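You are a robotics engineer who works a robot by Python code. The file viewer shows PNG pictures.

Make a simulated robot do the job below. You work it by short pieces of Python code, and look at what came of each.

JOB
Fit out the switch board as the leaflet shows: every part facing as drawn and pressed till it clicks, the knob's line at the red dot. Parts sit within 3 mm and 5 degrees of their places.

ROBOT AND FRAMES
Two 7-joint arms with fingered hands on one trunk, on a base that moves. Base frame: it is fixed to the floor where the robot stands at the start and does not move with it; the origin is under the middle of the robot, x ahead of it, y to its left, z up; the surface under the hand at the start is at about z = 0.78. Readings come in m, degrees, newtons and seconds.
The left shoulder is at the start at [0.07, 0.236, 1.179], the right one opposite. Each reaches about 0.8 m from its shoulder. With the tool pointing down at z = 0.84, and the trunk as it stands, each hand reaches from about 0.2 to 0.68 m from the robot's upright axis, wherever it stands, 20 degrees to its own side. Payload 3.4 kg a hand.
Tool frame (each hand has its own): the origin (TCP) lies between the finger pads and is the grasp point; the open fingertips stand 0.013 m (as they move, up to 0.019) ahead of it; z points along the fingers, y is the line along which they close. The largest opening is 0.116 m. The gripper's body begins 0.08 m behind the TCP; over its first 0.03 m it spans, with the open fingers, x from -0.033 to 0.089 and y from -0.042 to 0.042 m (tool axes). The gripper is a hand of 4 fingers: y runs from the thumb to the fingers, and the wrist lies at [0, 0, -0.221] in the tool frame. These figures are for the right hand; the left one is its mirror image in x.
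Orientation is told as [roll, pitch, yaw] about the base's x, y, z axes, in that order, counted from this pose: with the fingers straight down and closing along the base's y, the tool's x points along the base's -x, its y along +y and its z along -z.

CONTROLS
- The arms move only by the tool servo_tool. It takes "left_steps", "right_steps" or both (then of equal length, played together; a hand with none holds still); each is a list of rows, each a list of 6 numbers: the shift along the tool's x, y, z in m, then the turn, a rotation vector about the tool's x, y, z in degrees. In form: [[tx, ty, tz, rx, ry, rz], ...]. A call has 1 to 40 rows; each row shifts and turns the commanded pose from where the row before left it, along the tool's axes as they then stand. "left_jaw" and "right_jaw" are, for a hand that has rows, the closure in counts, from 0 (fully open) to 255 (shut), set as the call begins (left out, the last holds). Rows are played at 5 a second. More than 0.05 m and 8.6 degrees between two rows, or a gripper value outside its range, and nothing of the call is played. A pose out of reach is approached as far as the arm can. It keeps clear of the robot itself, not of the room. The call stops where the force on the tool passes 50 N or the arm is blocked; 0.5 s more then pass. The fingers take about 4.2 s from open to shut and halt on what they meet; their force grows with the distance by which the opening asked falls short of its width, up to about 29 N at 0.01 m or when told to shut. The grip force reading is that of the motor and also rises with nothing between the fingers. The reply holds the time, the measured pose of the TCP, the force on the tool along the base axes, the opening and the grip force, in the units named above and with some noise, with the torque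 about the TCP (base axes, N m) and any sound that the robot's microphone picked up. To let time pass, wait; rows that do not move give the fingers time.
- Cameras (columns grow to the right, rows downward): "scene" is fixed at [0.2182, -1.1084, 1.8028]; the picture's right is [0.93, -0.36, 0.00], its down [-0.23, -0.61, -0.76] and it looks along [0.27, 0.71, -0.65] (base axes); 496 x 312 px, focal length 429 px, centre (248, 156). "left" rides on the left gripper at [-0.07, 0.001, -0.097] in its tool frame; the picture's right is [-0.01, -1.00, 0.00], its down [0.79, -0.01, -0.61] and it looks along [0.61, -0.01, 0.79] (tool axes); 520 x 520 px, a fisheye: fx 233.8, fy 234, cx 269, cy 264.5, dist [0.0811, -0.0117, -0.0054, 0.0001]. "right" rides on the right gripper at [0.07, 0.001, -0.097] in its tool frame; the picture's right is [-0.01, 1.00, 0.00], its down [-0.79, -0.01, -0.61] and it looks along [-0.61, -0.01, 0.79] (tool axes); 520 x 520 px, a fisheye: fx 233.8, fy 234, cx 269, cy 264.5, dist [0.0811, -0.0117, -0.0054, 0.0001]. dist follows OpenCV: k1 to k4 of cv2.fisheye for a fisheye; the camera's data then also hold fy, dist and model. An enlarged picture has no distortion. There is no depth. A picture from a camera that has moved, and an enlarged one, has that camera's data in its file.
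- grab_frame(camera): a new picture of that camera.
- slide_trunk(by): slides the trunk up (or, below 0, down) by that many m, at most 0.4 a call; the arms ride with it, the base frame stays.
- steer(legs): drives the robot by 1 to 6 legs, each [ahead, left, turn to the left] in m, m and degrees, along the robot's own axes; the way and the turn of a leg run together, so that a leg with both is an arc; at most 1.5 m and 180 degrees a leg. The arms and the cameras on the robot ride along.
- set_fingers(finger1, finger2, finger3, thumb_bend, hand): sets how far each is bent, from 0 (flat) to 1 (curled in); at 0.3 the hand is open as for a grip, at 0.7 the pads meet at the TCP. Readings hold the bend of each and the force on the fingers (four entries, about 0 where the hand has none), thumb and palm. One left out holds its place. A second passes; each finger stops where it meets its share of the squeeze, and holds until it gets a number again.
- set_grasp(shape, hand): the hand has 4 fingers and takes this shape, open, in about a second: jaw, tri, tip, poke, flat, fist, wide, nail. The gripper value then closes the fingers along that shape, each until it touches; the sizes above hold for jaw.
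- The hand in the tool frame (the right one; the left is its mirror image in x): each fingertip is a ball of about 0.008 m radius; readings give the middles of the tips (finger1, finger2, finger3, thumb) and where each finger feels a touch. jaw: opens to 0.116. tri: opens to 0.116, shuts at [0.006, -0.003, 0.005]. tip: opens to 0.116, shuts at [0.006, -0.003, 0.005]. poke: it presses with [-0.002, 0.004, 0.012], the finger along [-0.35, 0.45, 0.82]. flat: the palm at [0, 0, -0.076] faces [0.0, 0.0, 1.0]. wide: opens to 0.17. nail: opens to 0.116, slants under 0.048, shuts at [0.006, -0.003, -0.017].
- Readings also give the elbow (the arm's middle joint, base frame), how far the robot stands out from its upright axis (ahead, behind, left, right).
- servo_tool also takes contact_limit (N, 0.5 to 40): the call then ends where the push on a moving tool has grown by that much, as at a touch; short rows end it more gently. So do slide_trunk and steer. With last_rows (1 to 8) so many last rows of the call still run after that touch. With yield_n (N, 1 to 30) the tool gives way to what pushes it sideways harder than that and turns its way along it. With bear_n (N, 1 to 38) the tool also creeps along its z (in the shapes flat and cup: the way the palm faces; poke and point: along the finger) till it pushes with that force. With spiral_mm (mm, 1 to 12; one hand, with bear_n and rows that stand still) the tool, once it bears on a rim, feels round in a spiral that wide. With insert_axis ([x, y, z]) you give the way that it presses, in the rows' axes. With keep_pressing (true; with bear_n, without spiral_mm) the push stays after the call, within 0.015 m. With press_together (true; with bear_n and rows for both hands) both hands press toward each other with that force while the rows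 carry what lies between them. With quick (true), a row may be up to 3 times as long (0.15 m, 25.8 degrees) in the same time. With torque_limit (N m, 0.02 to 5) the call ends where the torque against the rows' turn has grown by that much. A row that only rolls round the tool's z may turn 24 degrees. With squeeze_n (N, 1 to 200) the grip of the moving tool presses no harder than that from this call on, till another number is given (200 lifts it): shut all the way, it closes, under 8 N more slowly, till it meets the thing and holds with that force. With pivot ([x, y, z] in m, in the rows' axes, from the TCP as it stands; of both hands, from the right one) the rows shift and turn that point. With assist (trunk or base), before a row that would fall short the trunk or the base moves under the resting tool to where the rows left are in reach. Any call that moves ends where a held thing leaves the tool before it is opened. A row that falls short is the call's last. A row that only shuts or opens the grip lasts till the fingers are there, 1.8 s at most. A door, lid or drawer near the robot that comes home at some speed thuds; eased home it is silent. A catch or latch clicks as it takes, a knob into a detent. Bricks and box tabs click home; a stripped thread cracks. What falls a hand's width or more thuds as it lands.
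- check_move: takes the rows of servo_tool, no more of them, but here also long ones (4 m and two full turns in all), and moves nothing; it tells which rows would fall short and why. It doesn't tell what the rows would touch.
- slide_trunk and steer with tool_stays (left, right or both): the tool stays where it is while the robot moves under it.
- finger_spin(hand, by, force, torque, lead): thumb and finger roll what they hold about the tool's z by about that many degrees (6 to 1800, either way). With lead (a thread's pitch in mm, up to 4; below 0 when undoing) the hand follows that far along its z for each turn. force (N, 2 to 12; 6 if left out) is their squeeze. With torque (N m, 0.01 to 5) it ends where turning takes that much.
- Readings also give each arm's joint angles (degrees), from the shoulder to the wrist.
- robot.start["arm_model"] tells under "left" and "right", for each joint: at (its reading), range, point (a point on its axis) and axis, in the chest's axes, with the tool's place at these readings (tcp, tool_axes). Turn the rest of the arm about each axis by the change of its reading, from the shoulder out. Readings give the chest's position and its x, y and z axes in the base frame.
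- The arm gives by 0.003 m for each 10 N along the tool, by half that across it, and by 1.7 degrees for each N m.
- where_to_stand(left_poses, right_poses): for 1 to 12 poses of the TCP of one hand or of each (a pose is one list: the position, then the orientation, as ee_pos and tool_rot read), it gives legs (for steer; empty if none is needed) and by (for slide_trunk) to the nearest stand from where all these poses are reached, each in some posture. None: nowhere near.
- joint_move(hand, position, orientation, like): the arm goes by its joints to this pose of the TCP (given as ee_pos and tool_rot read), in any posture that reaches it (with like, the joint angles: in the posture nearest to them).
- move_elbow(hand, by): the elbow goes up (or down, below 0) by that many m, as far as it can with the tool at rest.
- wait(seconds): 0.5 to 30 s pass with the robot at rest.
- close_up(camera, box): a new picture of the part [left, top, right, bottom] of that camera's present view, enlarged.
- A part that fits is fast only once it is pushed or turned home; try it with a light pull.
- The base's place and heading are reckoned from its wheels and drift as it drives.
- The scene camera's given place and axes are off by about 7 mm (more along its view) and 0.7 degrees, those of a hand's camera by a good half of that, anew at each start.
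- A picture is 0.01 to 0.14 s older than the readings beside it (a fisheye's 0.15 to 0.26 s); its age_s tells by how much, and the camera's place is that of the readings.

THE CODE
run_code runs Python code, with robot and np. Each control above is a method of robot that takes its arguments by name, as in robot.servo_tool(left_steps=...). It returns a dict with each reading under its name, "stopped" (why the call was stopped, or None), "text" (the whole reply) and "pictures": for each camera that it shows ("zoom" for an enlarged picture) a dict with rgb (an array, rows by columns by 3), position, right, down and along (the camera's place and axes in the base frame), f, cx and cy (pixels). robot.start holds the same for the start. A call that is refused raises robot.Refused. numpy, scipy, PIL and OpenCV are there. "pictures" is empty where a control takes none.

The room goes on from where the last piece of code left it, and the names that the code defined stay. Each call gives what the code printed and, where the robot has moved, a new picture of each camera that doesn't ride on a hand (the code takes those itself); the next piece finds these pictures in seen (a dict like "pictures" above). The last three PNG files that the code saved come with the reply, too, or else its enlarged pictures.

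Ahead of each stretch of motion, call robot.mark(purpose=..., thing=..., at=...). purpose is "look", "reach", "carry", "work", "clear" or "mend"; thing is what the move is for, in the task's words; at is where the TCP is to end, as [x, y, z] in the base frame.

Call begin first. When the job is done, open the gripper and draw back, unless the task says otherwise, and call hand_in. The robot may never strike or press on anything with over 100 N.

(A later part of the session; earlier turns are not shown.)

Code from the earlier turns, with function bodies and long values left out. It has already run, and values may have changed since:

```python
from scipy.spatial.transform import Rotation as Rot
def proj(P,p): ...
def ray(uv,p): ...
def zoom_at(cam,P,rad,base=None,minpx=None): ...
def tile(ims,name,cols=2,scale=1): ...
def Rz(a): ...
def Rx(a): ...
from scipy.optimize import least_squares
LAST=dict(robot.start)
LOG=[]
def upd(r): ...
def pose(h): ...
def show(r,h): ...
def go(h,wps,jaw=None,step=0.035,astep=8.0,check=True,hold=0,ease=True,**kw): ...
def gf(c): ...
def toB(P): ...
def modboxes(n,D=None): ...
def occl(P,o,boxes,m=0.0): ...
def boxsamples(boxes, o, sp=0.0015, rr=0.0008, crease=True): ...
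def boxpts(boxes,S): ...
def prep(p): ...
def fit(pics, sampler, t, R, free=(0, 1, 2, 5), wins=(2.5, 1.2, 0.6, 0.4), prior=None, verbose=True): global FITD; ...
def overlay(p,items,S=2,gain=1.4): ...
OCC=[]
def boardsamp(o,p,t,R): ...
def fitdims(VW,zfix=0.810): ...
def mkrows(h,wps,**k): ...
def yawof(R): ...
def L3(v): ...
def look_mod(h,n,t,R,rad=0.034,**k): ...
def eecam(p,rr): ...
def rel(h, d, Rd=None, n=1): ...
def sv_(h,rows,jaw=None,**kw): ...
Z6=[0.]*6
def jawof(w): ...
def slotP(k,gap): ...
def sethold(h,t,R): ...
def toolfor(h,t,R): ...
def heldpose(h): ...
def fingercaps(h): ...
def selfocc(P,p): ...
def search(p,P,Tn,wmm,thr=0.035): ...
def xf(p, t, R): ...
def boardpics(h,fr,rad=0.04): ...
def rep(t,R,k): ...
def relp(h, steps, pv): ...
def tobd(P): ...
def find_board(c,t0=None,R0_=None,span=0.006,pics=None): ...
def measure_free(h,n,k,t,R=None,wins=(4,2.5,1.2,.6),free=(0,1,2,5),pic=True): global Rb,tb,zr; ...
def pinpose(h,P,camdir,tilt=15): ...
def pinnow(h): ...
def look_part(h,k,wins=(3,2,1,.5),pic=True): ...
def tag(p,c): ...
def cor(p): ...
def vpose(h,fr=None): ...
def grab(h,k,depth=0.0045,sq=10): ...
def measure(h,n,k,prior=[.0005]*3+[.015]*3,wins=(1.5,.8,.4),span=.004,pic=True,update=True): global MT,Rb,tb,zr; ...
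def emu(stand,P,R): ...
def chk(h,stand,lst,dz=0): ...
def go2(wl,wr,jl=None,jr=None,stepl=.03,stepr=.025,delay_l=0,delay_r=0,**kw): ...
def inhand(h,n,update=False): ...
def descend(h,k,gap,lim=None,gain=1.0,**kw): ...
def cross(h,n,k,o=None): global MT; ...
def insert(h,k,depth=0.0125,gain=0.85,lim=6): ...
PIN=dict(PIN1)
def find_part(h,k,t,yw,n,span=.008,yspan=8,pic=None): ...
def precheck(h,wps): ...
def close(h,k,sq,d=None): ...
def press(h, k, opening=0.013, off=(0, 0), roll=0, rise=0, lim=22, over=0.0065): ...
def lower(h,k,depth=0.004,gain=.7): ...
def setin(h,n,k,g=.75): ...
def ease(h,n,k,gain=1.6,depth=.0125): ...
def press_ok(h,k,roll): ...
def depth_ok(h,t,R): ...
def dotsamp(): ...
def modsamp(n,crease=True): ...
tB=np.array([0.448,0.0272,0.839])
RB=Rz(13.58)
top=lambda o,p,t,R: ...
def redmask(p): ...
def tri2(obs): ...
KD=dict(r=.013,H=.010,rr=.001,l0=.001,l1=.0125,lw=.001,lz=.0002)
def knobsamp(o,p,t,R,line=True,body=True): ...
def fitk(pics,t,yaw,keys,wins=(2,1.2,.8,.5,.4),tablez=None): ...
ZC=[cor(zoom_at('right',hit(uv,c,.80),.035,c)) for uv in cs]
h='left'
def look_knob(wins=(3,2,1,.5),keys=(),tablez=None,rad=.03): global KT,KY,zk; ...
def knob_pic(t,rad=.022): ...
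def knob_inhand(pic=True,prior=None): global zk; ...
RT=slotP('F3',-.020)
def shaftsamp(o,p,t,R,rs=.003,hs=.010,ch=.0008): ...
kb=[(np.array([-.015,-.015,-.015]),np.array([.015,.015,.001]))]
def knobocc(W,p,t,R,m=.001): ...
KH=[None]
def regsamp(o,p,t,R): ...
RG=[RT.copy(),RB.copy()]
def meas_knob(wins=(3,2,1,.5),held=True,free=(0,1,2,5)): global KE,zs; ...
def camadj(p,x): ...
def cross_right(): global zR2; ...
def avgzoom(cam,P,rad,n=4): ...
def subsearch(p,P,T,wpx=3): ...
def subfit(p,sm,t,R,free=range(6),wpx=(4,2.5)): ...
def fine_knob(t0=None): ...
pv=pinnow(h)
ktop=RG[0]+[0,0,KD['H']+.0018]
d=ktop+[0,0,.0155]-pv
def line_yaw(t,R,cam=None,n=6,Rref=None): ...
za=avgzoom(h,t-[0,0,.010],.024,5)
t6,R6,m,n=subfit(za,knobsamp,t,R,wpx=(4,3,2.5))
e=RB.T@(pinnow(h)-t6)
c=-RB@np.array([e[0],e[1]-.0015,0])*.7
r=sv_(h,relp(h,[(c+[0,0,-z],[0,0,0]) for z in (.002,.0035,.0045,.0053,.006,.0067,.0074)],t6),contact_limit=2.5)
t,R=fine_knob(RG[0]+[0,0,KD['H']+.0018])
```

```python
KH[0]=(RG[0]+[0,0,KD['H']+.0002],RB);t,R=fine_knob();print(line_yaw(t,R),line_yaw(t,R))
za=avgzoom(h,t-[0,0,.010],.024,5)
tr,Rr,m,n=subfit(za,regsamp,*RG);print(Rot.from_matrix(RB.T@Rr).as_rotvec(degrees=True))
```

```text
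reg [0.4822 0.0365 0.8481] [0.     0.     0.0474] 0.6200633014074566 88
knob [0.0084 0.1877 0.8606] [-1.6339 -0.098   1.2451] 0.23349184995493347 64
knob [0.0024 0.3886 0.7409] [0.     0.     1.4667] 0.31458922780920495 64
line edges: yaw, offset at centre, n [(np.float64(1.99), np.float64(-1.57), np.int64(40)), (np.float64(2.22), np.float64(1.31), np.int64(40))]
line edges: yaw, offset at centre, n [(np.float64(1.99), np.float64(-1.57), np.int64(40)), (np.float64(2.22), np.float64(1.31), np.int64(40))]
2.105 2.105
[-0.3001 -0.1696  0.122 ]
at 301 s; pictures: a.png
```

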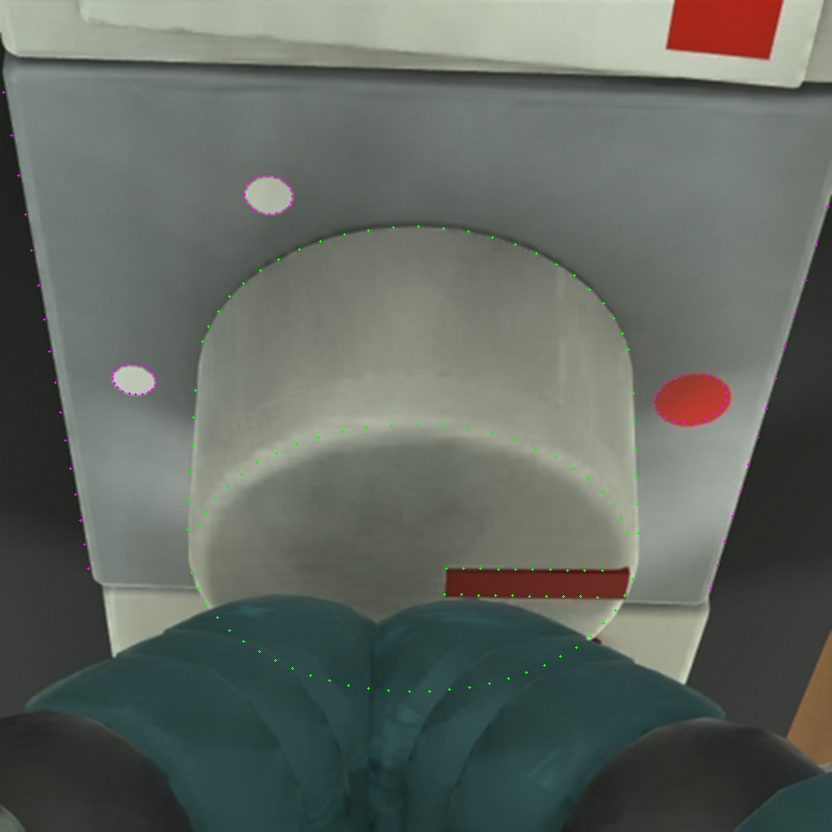

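```python
CDm=dict(a=.076,b=.101,T=.009,wc=.035,ww=.0235,wl=.069,rr=.002)  # cover frame = board frame (x across, y along)
def covspec(o):
    S=[]
    a,b,T,wc,ww,wl=[CDm[k] for k in ('a','b','T','wc','ww','wl')]
    for ax,hl,ol in ((0,a,b),(1,b,a)):
        for s in (-1,1):
            front=o[ax]*s>hl
            for u in np.linspace(-1,1,int(ol/.0025)): S.append(('o',ax,s,u,front,0))
    for c in (-1,1):
        for ax in (0,1):
            for s in (-1,1):
                pos=(c*wc+s*ww) if ax==0 else s*wl
                vis=(o[ax]-pos)*s<-0.15*o[2]
                for u in np.linspace(-1,1,28 if ax==0 else 10):
                    S.append(('w',ax,s,u,False,c))
                    if vis and abs(u)<.7: S.append(('w',ax,s,u,True,c))
    return S
def covpts(S,o):
    a,b,T,wc,ww,wl,rr=[CDm[k] for k in ('a','b','T','wc','ww','wl','rr')];P=[];Tn=[];W=[]
    for kind,ax,s,u,bot,c in S:
        p=np.zeros(3);tn=np.zeros(3);tn[1-ax]=1
        if kind=='o':
            p[ax]=s*((a,b)[ax]-rr);p[1-ax]=u*((b,a)[ax]-.009);p[2]=-T+rr*0 if bot else -rr
            if bot: p[ax]+=s*rr
            else:
                m=np.cross(tn,o-p);m/=np.linalg.norm(m);m*=np.sign(m[ax]*s+1e-9) ;p=p+rr*m
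            W.append(.5 if bot else .8)
        else:
            if ax==0: p[:]=[c*wc+s*ww,u*(wl-.003),-T*bot]
            else: p[:]=[c*wc+u*(ww-.003),s*wl,-T*bot]
            W.append(.5 if bot else 1)
        P.append(p);Tn.append(tn)
    return np.array(P),np.array(Tn),np.array(W)
def covsamp(o,p,t,R): return covpts(covspec(o),o)
def covpics(cam,t,R,rad=.045):
    c=cor(gf(cam));out=[]
    for x in (-.045,.045):
        for y in (-.07,0,.07):
            P=t+R@[x,y,0];d=P-c['position'];ang=np.degrees(np.arccos(d@c['along']/np.linalg.norm(d)))
            if ang<56: out.append(cor(zoom_at(cam,P,min(rad,np.linalg.norm(d)*np.radians(min(20,64-ang))),c)))
    return out
def fitc(groups,keys,wins=(3,1.5,.8,.5),free=(0,1,2,5)):
    # groups: list of [pics,t,R]; one pose each, shared sizes
    free=list(free);nf=len(free)
    for w in wins:
        D=[]
        for gi,(pics,t,R) in enumerate(groups):
            for p in pics:
                o=R.T@(p['position']-t);S=covspec(o);P,T,W=covpts(S,o);q,n,ok=search(p,P@R.T+t,T@R.T,w)
                if ok.sum(): D.append((gi,p,o,[s for s,k in zip(S,ok) if k],q[ok],n[ok],W[ok]))
        x0=np.r_[np.zeros(nf*len(groups)),[CDm[k]*1000 for k in keys]]
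        def ap(x):
            for k,v in zip(keys,x[nf*len(groups):]): CDm[k]=v/1000
            out=[]
            for gi,(pics,t,R) in enumerate(groups):
                d=np.zeros(6);d[free]=x[gi*nf:gi*nf+nf];out.append((t+d[:3]/1000,Rot.from_rotvec(d[3:],degrees=True).as_matrix()@R))
            return out
        def res(x):
            G=ap(x);return np.concatenate([((proj(covpts(S,o)[0]@G[gi][1].T+G[gi][0],p)-q)*n).sum(1)*W for gi,p,o,S,q,n,W in D])
        s=least_squares(res,x0,loss='cauchy',f_scale=max(1,w*2));G=ap(s.x)
        for g,(t,R) in zip(groups,G): g[1:]=[t,R]
    for g in groups: print(g[1],Rot.from_matrix(g[2]).as_euler('xyz',degrees=True))
    print({k:round(v*1000,2) for k,v in CDm.items()},len(s.fun),np.median(np.abs(s.fun)))
tC=np.array([.5325,-.316,.798]);RC=Rz(13.3-90)
CP=covpics('right',tC,RC)
G=[[CP+ZC,tC,RC]];fitc(G,['a','b','T','ww','wl'])
G=[[CP,*G[0][1:]],[ZC,*G[0][1:]]];fitc(G,['a','b','T','ww','wl'],wins=(1.5,.8,.5),free=range(6))
tile([overlay(p,[(covsamp,*G[0][1:])],1.1) for p in CP],'a.png',3)
```

```text
[ 0.5343 -0.3169  0.802 ] [  0.      0.    -76.667]
{'a': np.float64(76.94), 'b': np.float64(101.98), 'T': np.float64(7.6), 'wc': 35.0, 'ww': np.float64(22.97), 'wl': np.float64(68.72), 'rr': 2.0} 566 0.1770816963846939
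[ 0.5343 -0.3169  0.8018] [ -0.0956   0.1832 -76.6694]
[ 0.5329 -0.3161  0.8015] [ -0.1479   0.2012 -76.6777]
{'a': np.float64(76.98), 'b': np.float64(101.91), 'T': np.float64(7.83), 'wc': 35.0, 'ww': np.float64(22.99), 'wl': np.float64(68.66), 'rr': 2.0} 640 0.05061895340767726
at 301 s; pictures: a.png
```

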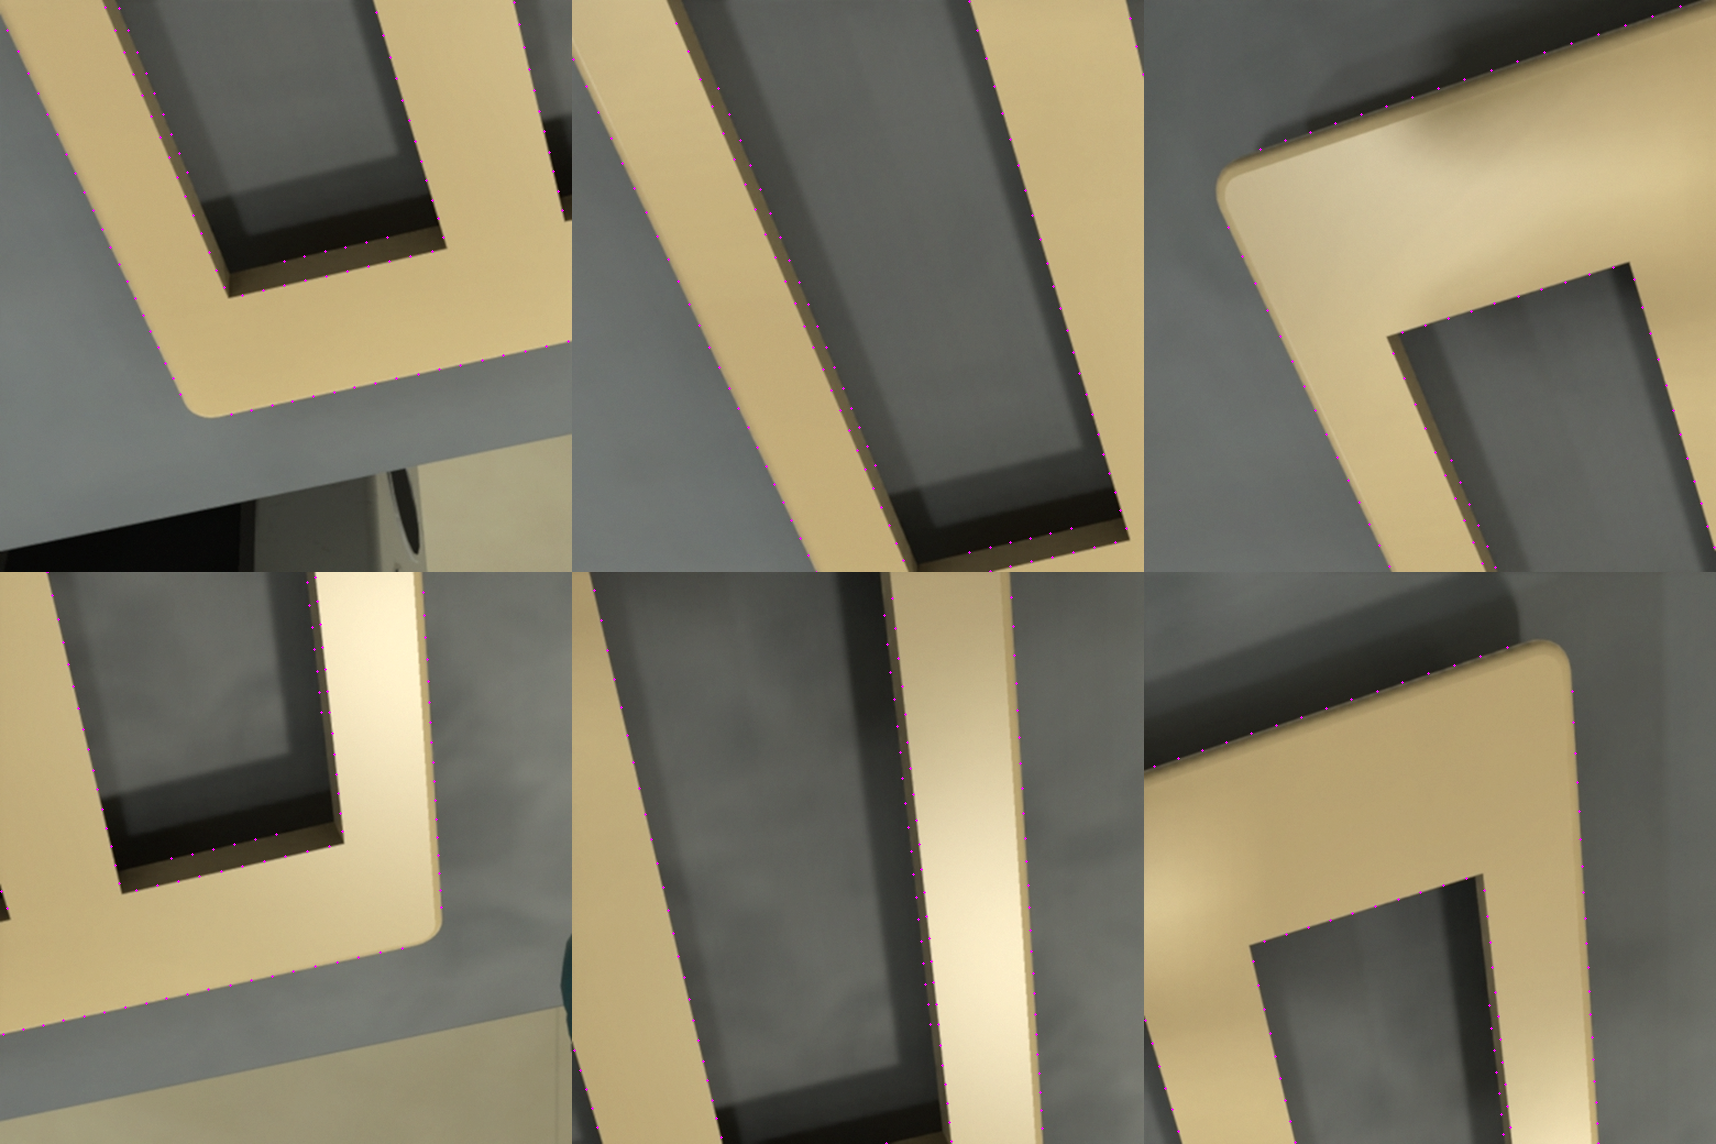

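```python
tC,RC=G[0][1:];RC=Rz(yawof(RC));PIN['right']=np.array([0,0,-.012])
precheck('left',[(pose('left')[0]+[0,0,.03],pose('left')[1]),pinpose('left',[.47,.27,.96],103,25)])
for cd in (103.6,-76.4):
    precheck('right',[pinpose('right',tC+[0,0,.03],13.3,0),pinpose('right',tC+[0,0,-.008],13.3,0),pinpose('right',tC+[-.01,0.02,.1],13.3,0),pinpose('right',[.48,-.15,.9],(13.3+cd)/2,0),pinpose('right',tB+[0,0,.06],cd,0),pinpose('right',tB+[0,0,-.01],cd,0)])
print(LAST['right_joint angles'],[ (k,v) for k,v in LAST.items() if k.startswith('right joints')])
print([j['range'] for j in robot.start['arm_model']['right']['joints']] if 'joints' in robot.start['arm_model']['right'] else robot.start['arm_model']['right'])
```

```text
every row is in reach
right hand would fall short: row 6 (row 6: the arm would meet the other arm; short by 0.014 m and 0.0 degrees; the last pose is in reach with the trunk moved by -0.05 m; with assist the robot looks for a place from which the rows are in reach)
right hand would fall short: row 6 (row 6: the arm would meet the robot's body; short by 0.014 m and 0.0 degrees; the last pose is in reach with the trunk moved by -0.05 m; with assist the robot looks for a place from which the rows are in reach)
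[79.0, 62.6, -103.0, 136.0, -110.4, 78.8, 1.8] [("right joints allow a turn about the tool's z of", [170.0, -170.0])]
{'at': [80.93, 47.04, -58.76, 106.88, -89.01, 115.22, 148.34], 'range': [[-66.0, 170.0], [-23.0, 147.0], [-147.0, 147.0], [2.0, 144.0], [-164.0, 164.0], [-115.0, 115.0], [-172.0, 172.0]], 'point': [[0.0665, -0.1688, 0.0003], [0.0665, -0.2357, 0.0004], [0.1218, -0.2958, -0.0083], [0.2707, -0.4192, -0.0165], [0.3409, -0.3596, 0.0256], [0.4385, -0.2007, 0.114], [0.4388, -0.2007, 0.059]], 'axis': [[0.0, -1.0, 0.0003], [-0.1547, -0.0003, -0.988], [0.6733, -0.7319, -0.1052], [-0.2427, -0.3532, 0.9035], [0.4729, 0.7702, 0.428], [-0.8511, 0.525, -0.0044], [0.0049, -0.0004, -1.0]], 'slides': [False, False, False, False, False, False, False], 'tcp': [0.4396, -0.2007, -0.1074], 'tool_axes': [[-1.0, 0.0001, -0.0049], [0.0001, 1.0, -0.0004], [0.0049, -0.0004, -1.0]]}
at 301 s; pictures: scene
```

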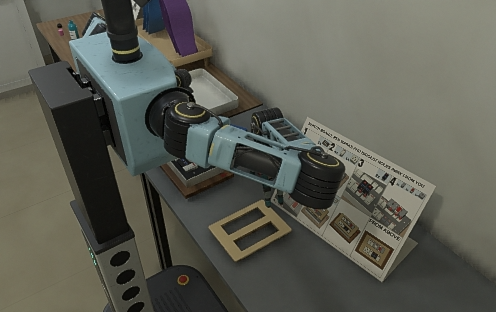

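```python
h='left';tg=pinpose('left',[.44,.27,.95],100,22)
robot.mark(purpose='clear',thing='knob',at=L3(tg[0]))
r=go(h,[(pose('left')[0]+[0,0,.04],pose('left')[1]),tg],jaw=0)
for cd in (103.6,-76.4):
    precheck('right',[pinpose('right',tC+[0,0,.03],13.3,0),pinpose('right',tC+[0,0,-.008],13.3,0),pinpose('right',tC+[-.01,0.02,.1],13.3,0),pinpose('right',[.48,-.15,.9],(13.3+cd)/2,0),pinpose('right',tB+[0,0,.06],cd,0),pinpose('right',tB+[0,0,0.003],cd,0),pinpose('right',tB+[0,0,-.01],cd,0)])
OCC[:]=[(kb,RT+[0,0,.0145],RB)]
f=gf('left');z=cor(zoom_at('left',tB,.09,cor(f)))
tile([overlay(cor(f),[],1.6),overlay(z,[(boardsamp,tB,RB)],1.6)],'a.png',2)
```

```text
t=303.7 left pos [0.4467, 0.2535, 0.9593] rot [0.1, 22.6, 100.2] F [0.1, 0.7, 0.4] w 0.1158 g 0.0 | stopped: None {"left joints allow a turn about the tool's z of": [170.0, -170.0]}
every row is in reach
every row is in reach
at 304 s; pictures: scene, a.png
```

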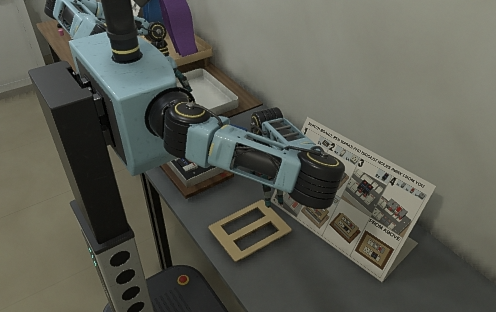

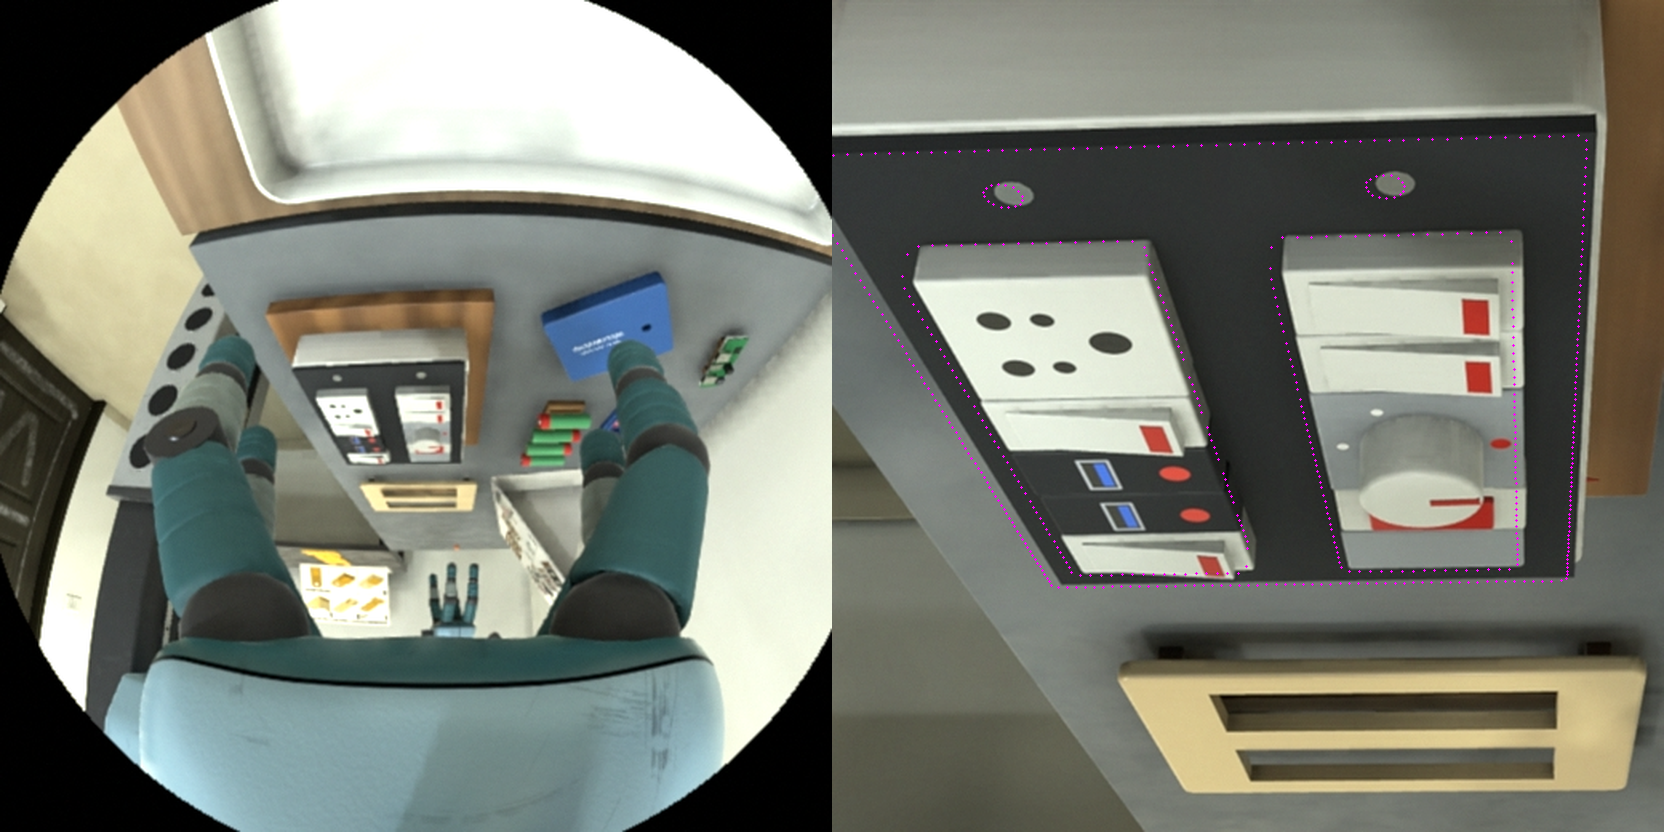

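```python
h='right';CY=yawof(RC)+90
robot.mark(purpose='reach',thing='cover plate',at=L3(pinpose(h,tC+[0,0,-.005],CY,0)[0]))
r=upd(robot.set_grasp(shape='wide',hand='right'));show(r,h);LOG.append(r);print(r['right_fingertips'],r['right_bend'])
PIN['right']=np.array([0,0,np.mean([p[2] for p in r['right_fingertips']])])
r=go(h,[pinpose(h,tC+[0,0,.06],CY,0),pinpose(h,tC+[0,0,.022],CY,0)],jaw=0);print(r['right_fingertips'],r['right_bend'])
def tips(h):
    p,R=pose(h);return p+np.array(LAST[h+'_fingertips'])@R.T
def look_cover(t,R,free=(0,1,2,5),wins=(3,1.5,.8,.5),pic=True):
    global CP
    CP=covpics(h,t,R);t,R=fit(CP,covsamp,t,R,free=free,wins=wins)
    print('tips in cover frame (mm)\n',(tips(h)-t)@R*1000)
    if pic: tile([overlay(cor(gf(h)),[(covsamp,t,R)],1.6),overlay(cor(zoom_at('left',t,.05,cor(gf('left')))),[],1.6)],'a.png',2)
    return t,R
tC,RC=look_cover(tC,RC)
```

```text
t=304.6 right pos [0.5881, -0.3015, 0.9431] rot [0.7, 0.0, 178.1] F [-0.1, 0.7, 0.1] w 0.1695 g 0.0 | stopped: None {}
[[0.0192, 0.0937, -0.0125], [-0.019, 0.094, -0.0131], [-0.0193, -0.0929, -0.0125], [0.019, -0.0944, -0.0129]] [0.0, 0.0, 0.0, 0.0]
t=306.4 right pos [0.5329, -0.3161, 0.8098] rot [0.2, 0.2, -166.9] F [0.3, -0.2, 1.6] w 0.1694 g 0.2 | stopped: None {"right joints allow a turn about the tool's z of": [190.0, -180.0]}
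[[0.0189, 0.0946, -0.0141], [-0.0193, 0.0946, -0.0138], [-0.0193, -0.0929, -0.0125], [0.0185, -0.0938, -0.0138]] [0.0, 0.0, 0.0, 0.0]
fit t [ 0.5341 -0.3169  0.802 ] rpy [  0.    0.  -76.7] n 505 inl 480 med 0.45
tips in cover frame (mm)
 [[ 93.6032  17.5257  22.2563]
 [ 93.4717 -20.6728  21.823 ]
 [-94.0214 -20.0155  19.8685]
 [-94.7948  17.7827  21.2973]]
at 306 s; pictures: scene, a.png
```

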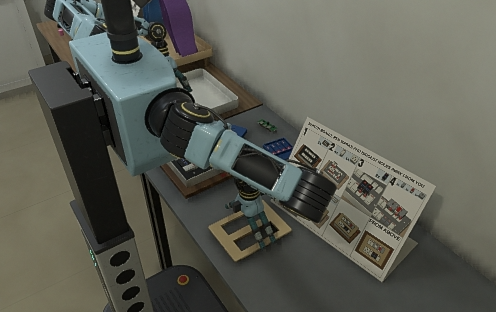

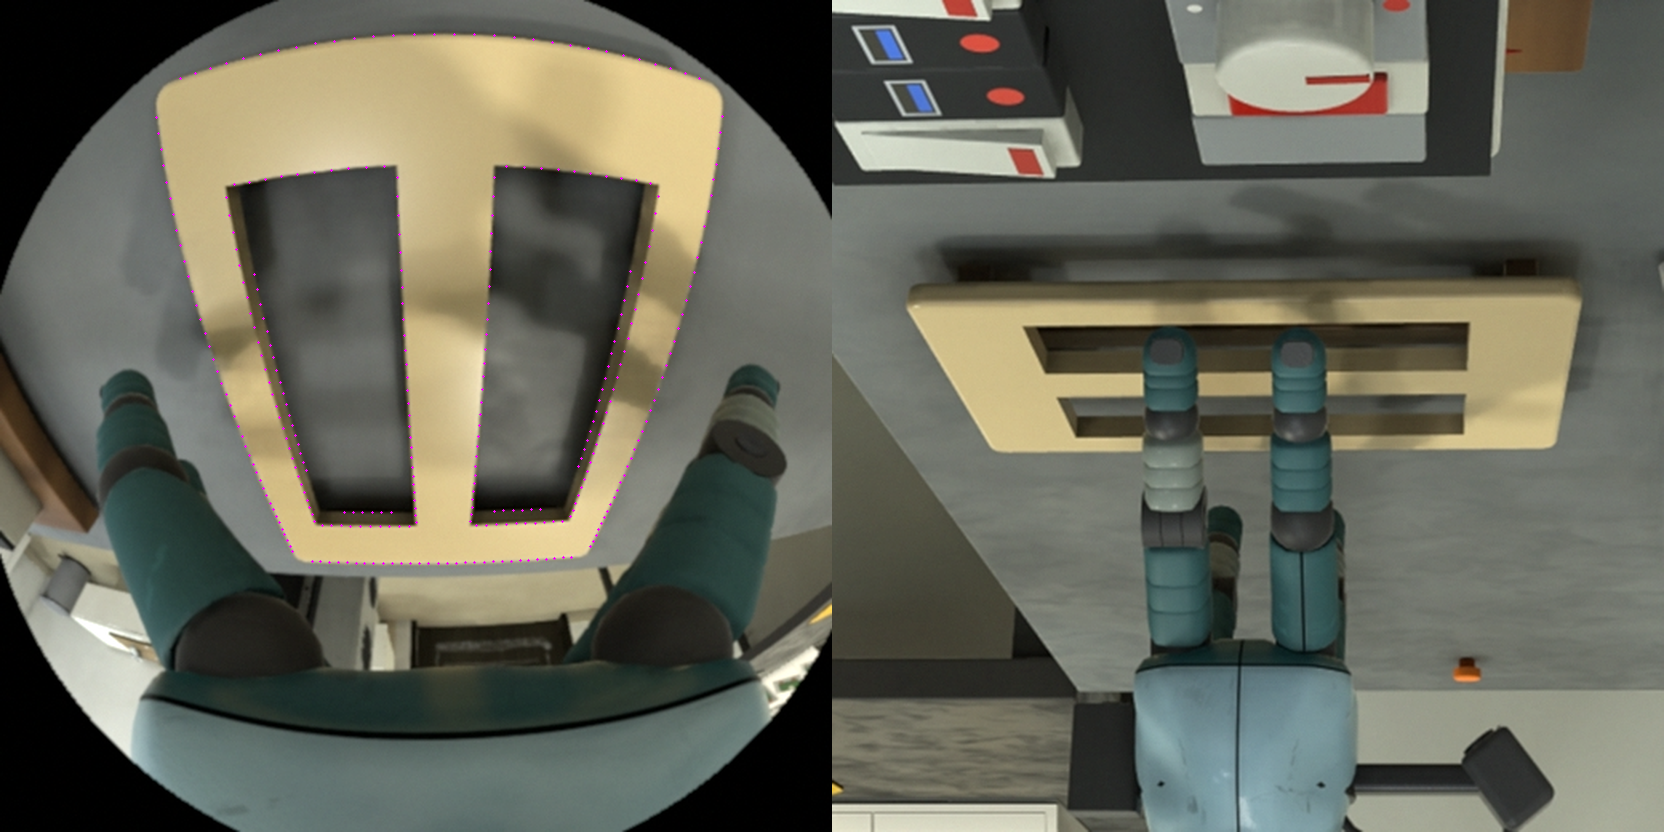

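```python
CDm['T']=.0062;G=[[CP,tC,RC]];fitc(G,['a','b','T','ww','wl'],wins=(.8,.5),free=(0,1,2,5));tC,RC=G[0][1:]
d=RC@np.array([.0003,.001,0])+[0,0,-.0135]
r=sv_(h,relp(h,[(d*f,[0,0,0]) for f in (.25,.6,.87,1)],tC),jaw=12);print(r['right_fingertips'],r['right_bend'],r['right_finger forces'])
tC,RC=look_cover(tC,RC,pic=False)
T_=tips(h);c=cor(gf(h))
tile([overlay(cor(zoom_at(h,T_[0],.03,c)),[(covsamp,tC,RC)],1.2),overlay(cor(zoom_at(h,T_[3],.03,c)),[(covsamp,tC,RC)],1.2),overlay(cor(zoom_at('left',T_[2:].mean(0),.03,cor(gf('left')))),[],1.2),overlay(cor(zoom_at('scene',tC+[0,0,.02],.08,cor(gf('scene')))),[],1.6)],'a.png',2)
```

```text
[ 0.534  -0.3169  0.802 ] [  0.       0.     -76.7047]
{'a': np.float64(77.06), 'b': np.float64(102.05), 'T': np.float64(7.88), 'wc': 35.0, 'ww': np.float64(22.97), 'wl': np.float64(68.63), 'rr': 2.0} 505 0.18701207219831853
t=307.5 right pos [0.534, -0.315, 0.7973] rot [0.2, 0.2, -166.9] F [-0.1, 0.5, 0.9] w 0.1615 g 0.0 | stopped: None {"right joints allow a turn about the tool's z of": [190.0, -180.0]}
[[0.0199, 0.0897, -0.0097], [-0.019, 0.0901, -0.0104], [-0.0188, -0.0903, -0.0101], [0.0183, -0.0891, -0.0098]] [0.02, 0.02, 0.03, 0.17] [0.0, 0.0, 0.0, 0.0, 0.0, 0.1]
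fit t [ 0.5336 -0.3156  0.7997] rpy [  0.     0.   -76.72] n 401 inl 389 med 0.37
tips in cover frame (mm)
 [[ 89.2579  20.0988   7.6616]
 [ 89.5348 -18.8045   8.2272]
 [-90.8616 -18.0416   7.2982]
 [-89.5455  19.0553   7.1319]]
at 308 s; pictures: scene, a.png
```

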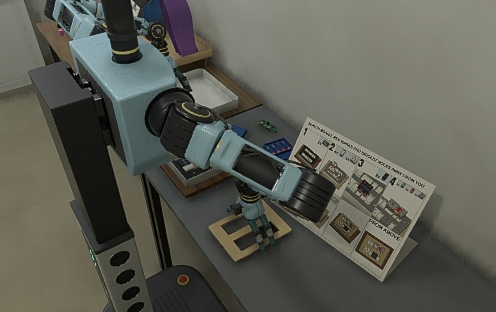

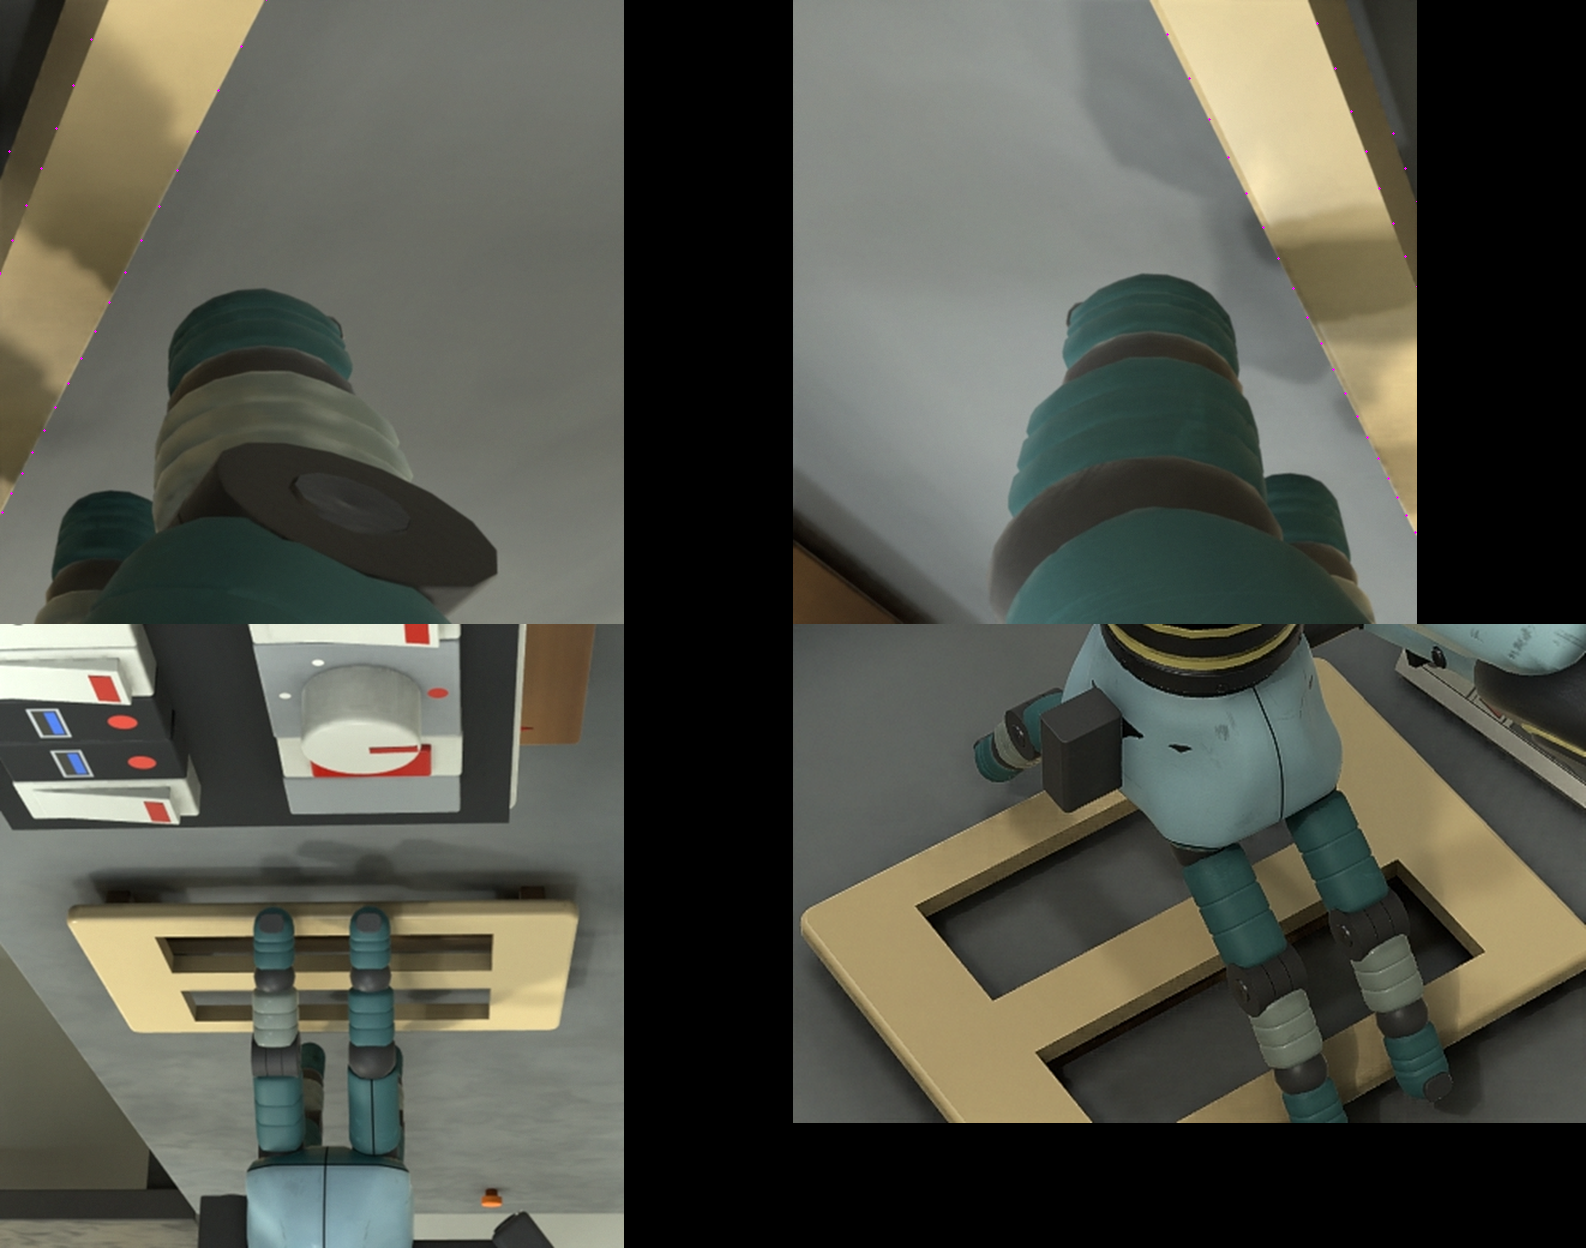

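```python
for r in LOG:
    for hh in ('left','right'):
        F=r[hh+'_finger forces'];cf=r[hh+'_contact_force']
        if max(F)>1.5 and np.linalg.norm(cf)>2.5: print(r['time_s'],hh,cf,F,round(r[hh+'_width'],3),r[hh+'_grasp_force'],(r['stopped'] or '')[:20])
p,Rt=pose(h)
zsn=cor(zoom_at('scene',tips(h)[:2].mean(0)+[0,0.02,.03],.03,cor(gf('scene'))))
zl=cor(zoom_at('left',p+[0,0,.04],.05,cor(gf('left'))))
tile([overlay(zsn,[],2)],'kn1.png',1);tile([overlay(zl,[],2)],'kn2.png',1)
print(proj(tips(h),zsn)*2,proj(tips(h),zl)*2)
```

```text
11.9 right [-1.2, 0.4, -2.2] [12.4, 0.0, 0.0, 0.1, 11.2, 0.1] 0.032 10.1 stopped in row 6 (ri
13.2 right [-0.1, 1.0, 4.3] [12.2, 0.0, 0.0, 0.0, 12.1, 0.1] 0.032 9.7 
17.8 right [6.7, 2.4, 0.6] [0.1, 0.0, 0.0, 0.1, 7.2, 0.0] 0.01 10.0 
20.2 right [4.4, 2.3, 0.3] [0.0, 0.1, 0.1, 0.1, 9.6, 0.1] 0.012 10.0 stopped in row 8 (ri
39.9 right [1.9, 1.9, 15.4] [0.0, 0.0, 0.0, 0.1, 23.2, 0.1] 0.018 26.2 
68.2 right [-0.3, -4.0, 21.9] [3.5, 8.3, 4.9, 0.0, 5.2, 0.0] 0.016 0.0 
99.5 right [1.3, -0.5, 17.7] [6.2, 0.1, 0.0, 0.0, 11.1, 0.0] 0.014 0.2 
122.8 left [-0.1, 0.7, -3.7] [6.2, 0.0, 0.1, 0.0, 6.7, 0.1] 0.027 8.3 stopped in row 7 (le
129.5 left [-0.9, -0.4, 3.8] [3.7, 0.0, 0.1, 0.0, 0.1, 0.1] 0.012 0.2 stopped in row 8 (le
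148.5 left [-0.4, -0.1, -3.8] [8.7, 0.0, 0.0, 0.0, 8.1, 0.0] 0.027 8.4 stopped in row 6 (le
155.0 left [-0.5, 2.5, 22.7] [11.6, 0.1, 0.1, 0.0, 10.9, 0.0] 0.013 0.0 
174.2 right [-0.9, 0.5, -2.8] [7.5, 0.0, 0.1, 0.0, 7.0, 0.0] 0.027 7.8 stopped in row 6 (ri
179.8 right [1.0, 1.1, 16.8] [5.2, 0.0, 0.0, 0.0, 11.6, 0.0] 0.014 0.0 
198.3 right [-0.3, -0.2, 4.6] [8.5, 0.0, 0.0, 0.0, 8.2, 0.1] 0.025 7.6 
204.5 right [0.0, 0.5, 4.0] [1.6, 0.1, 0.1, 0.0, 2.5, 0.0] 0.011 0.1 stopped in row 8 (ri
222.8 right [0.0, -0.9, 23.0] [6.9, 3.5, 4.6, 0.1, 8.3, 0.0] 0.016 0.2 
243.8 left [1.3, -0.6, 20.6] [9.7, 0.0, 0.0, 0.0, 9.8, 0.0] 0.013 0.0 
273.0 left [-0.4, -1.0, 4.6] [2.6, 0.0, 0.0, 0.1, 1.6, 0.0] 0.009 0.0 
274.9 left [0.5, -1.9, 23.7] [16.8, 0.0, 0.0, 0.0, 6.5, 0.0] 0.01 0.1 
[[589.4472 417.6337]
 [460.0713 490.6692]
 [ 56.2591  31.6359]
 [177.5381 -23.9457]] [[612.5863 473.5314]
 [481.9273 476.5349]
 [422.1513 262.6998]
 [578.3963 262.4133]]
at 308 s; pictures: kn1.png, kn2.png
```

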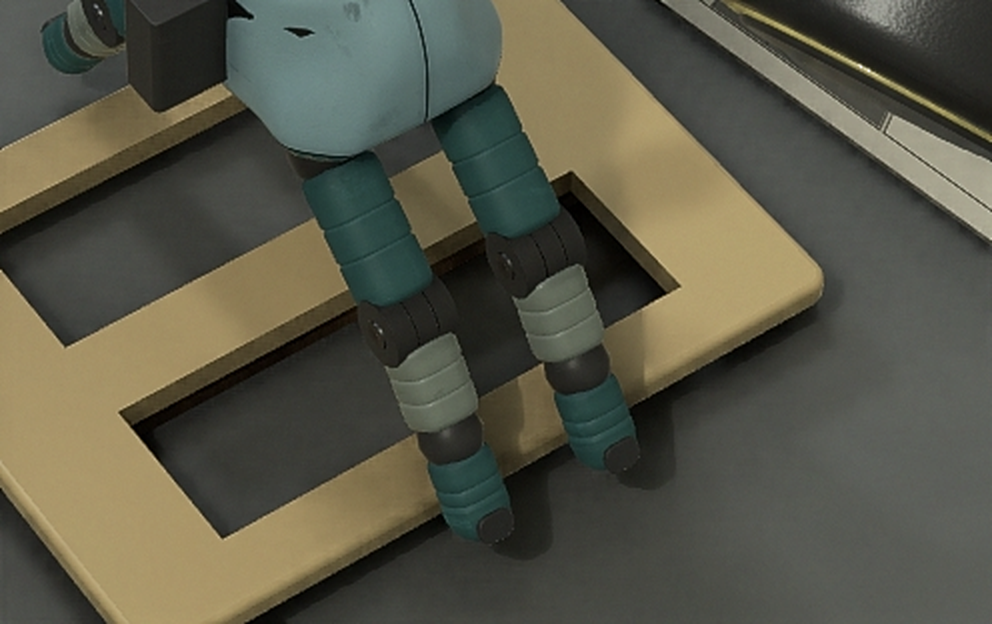

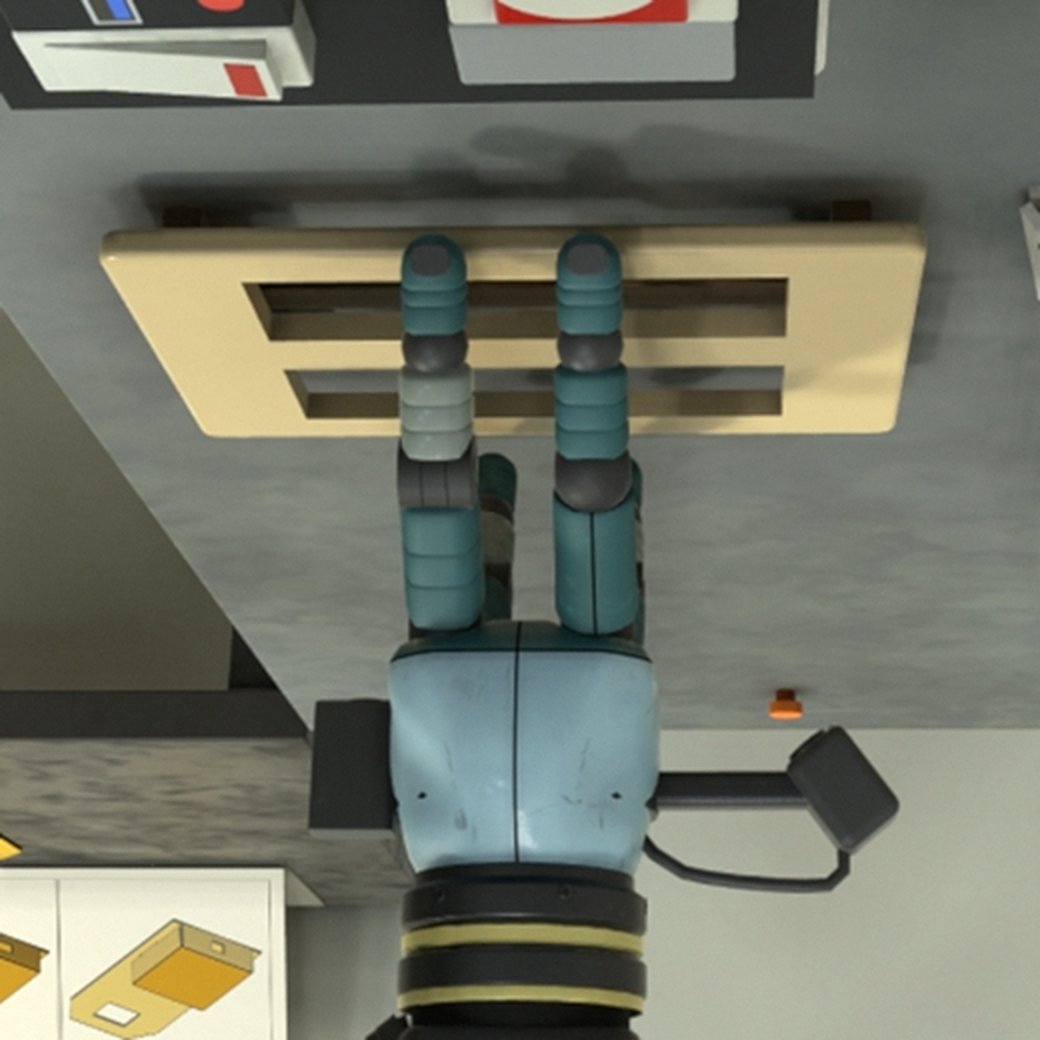

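```python
def plane_x(uv,pic,x,off=(0,0)):
    d=Rt.T@ray(np.array(uv)/2-np.array(off)/2,pic);o=Rt.T@(pic['position']-p);return (o+d*(x-o[0])/d[0])[1:]*1000
off=np.array([477,511])-[460,490.7]
for nm,uv in [('mcp',(322,150)),('pip',(407,318)),('dip',(450,437)),('tip',(477,511))]: print(nm,plane_x(uv,zsn,-.019,off))
z0=cor(zoom_at(h,T_[0],.03,cor(gf(h))));z3=cor(zoom_at(h,T_[3],.03,cor(gf(h))))
print(proj(T_[0],z0)*1.2,proj(T_[1],z0)*1.2,proj(T_[3],z3)*1.2)
for nm,uv in [('pip',(310,540)),('dip',(262,425)),('tip',(255,365))]: print(nm,plane_x(np.array(uv)/1.2*2,z0,.019))
```

```text
mcp [ 25.1806 -78.6862]
pip [ 60.6026 -52.1088]
dip [ 78.6613 -26.367 ]
tip [ 90.072  -10.3586]
[234.1586 337.5427] [108.7166 536.18  ] [385.7505 332.1383]
pip [ 68.7116 -47.2989]
dip [ 78.885  -28.7576]
tip [ 88.5622 -15.482 ]
at 308 s; pictures: 1515_zoom.png, 1517_zoom.png
```

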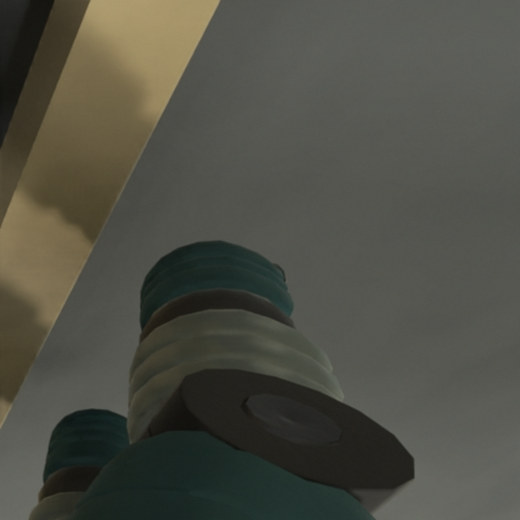

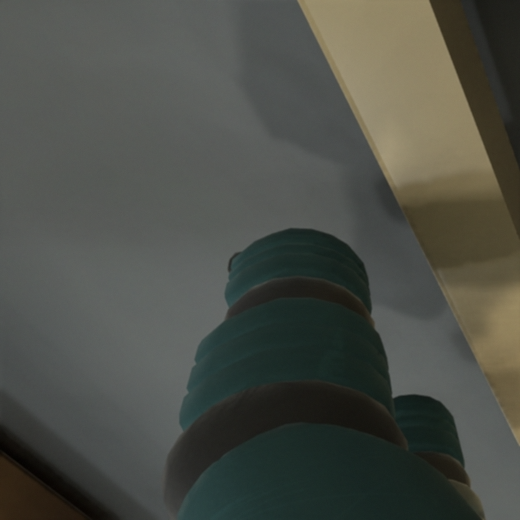

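```python
d=RC@np.array([.0003,-.0003,0])+[0,0,-.004]
r=sv_(h,relp(h,[(d*f,[0,0,0]) for f in (.5,1)],tC))
tC,RC=look_cover(tC,RC,pic=False);print('TCP in cover frame',RC.T@(pose(h)[0]-tC)*1000)
zt=(pose(h)[0]-tC)[2]
if -.0085<zt<-.005:
    r=sv_(h,[Z6],jaw=255,squeeze_n=10);print(r['right_fingertips'],r['right_finger forces'])
    tC,RC=look_cover(tC,RC,free=range(6),wins=(2,1,.5),pic=False);print('TCP in cover frame',RC.T@(pose(h)[0]-tC)*1000)
def grip_pics():
    T_=tips(h);c=cor(gf(h));t,R=heldpose(h)
    tile([overlay(cor(zoom_at(h,T_[0],.03,c)),[(covsamp,t,R)],1.2),overlay(cor(zoom_at(h,T_[3],.03,c)),[(covsamp,t,R)],1.2),overlay(cor(zoom_at('left',t,.06,cor(gf('left')))),[],1.2),overlay(cor(zoom_at('scene',t+[0,0,.02],.08,cor(gf('scene')))),[],1.6)],'a.png',2)
sethold(h,tC,RC);grip_pics()
```

```text
t=308.3 right pos [0.5332, -0.3166, 0.7922] rot [0.2, 0.2, -167.0] F [-0.6, 1.0, 0.1] w 0.1615 g 0.0 | stopped: None {"right joints allow a turn about the tool's z of": [190.0, -180.0]}
fit t [ 0.5322 -0.3161  0.7996] rpy [  0.    0.  -76.8] n 387 inl 376 med 0.39
tips in cover frame (mm)
 [[ 90.4093  20.3788   2.6492]
 [ 90.674  -18.5246   3.2148]
 [-89.7221 -17.7055   2.2858]
 [-88.3944  19.391    2.1195]]
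TCP in cover frame [ 0.6764  0.8201 -7.4332]
t=309.2 right pos [0.5346, -0.3178, 0.7938] rot [0.2, 0.2, -166.9] F [-0.1, -0.5, 3.2] w 0.1501 g 4.8 | stopped: None {'left_mean force': [0.08, 0.3, 0.16], 'right_mean force': [0.27, -0.03, 1.43], 'right_touch': [[0.0196, 0.0778, -0.0053], [-0.0189, 0.0784, -0.0058], [-0.0188, -0.0761, -0.0063], [0.0186, -0.076, -0.0063]], "right joints allow a turn about the tool's z of": [190.0, -180.0]}
[[0.0189, 0.0837, -0.0072], [-0.0185, 0.0845, -0.007], [-0.0184, -0.0829, -0.0061], [0.0187, -0.0829, -0.0055]] [4.4, 4.5, 3.6, 0.0, 4.5, 0.1]
fit t [ 0.5285 -0.3175  0.798 ] rpy [ -0.06   0.13 -76.83] n 192 inl 183 med 0.49
tips in cover frame (mm)
 [[ 85.355   24.6586   3.5732]
 [ 86.1113 -12.741    3.2052]
 [-81.2804 -12.4314   1.3287]
 [-81.2323  24.6709   0.8999]]
TCP in cover frame [ 1.6759  5.8947 -4.2024]
at 309 s; pictures: scene, a.png
```

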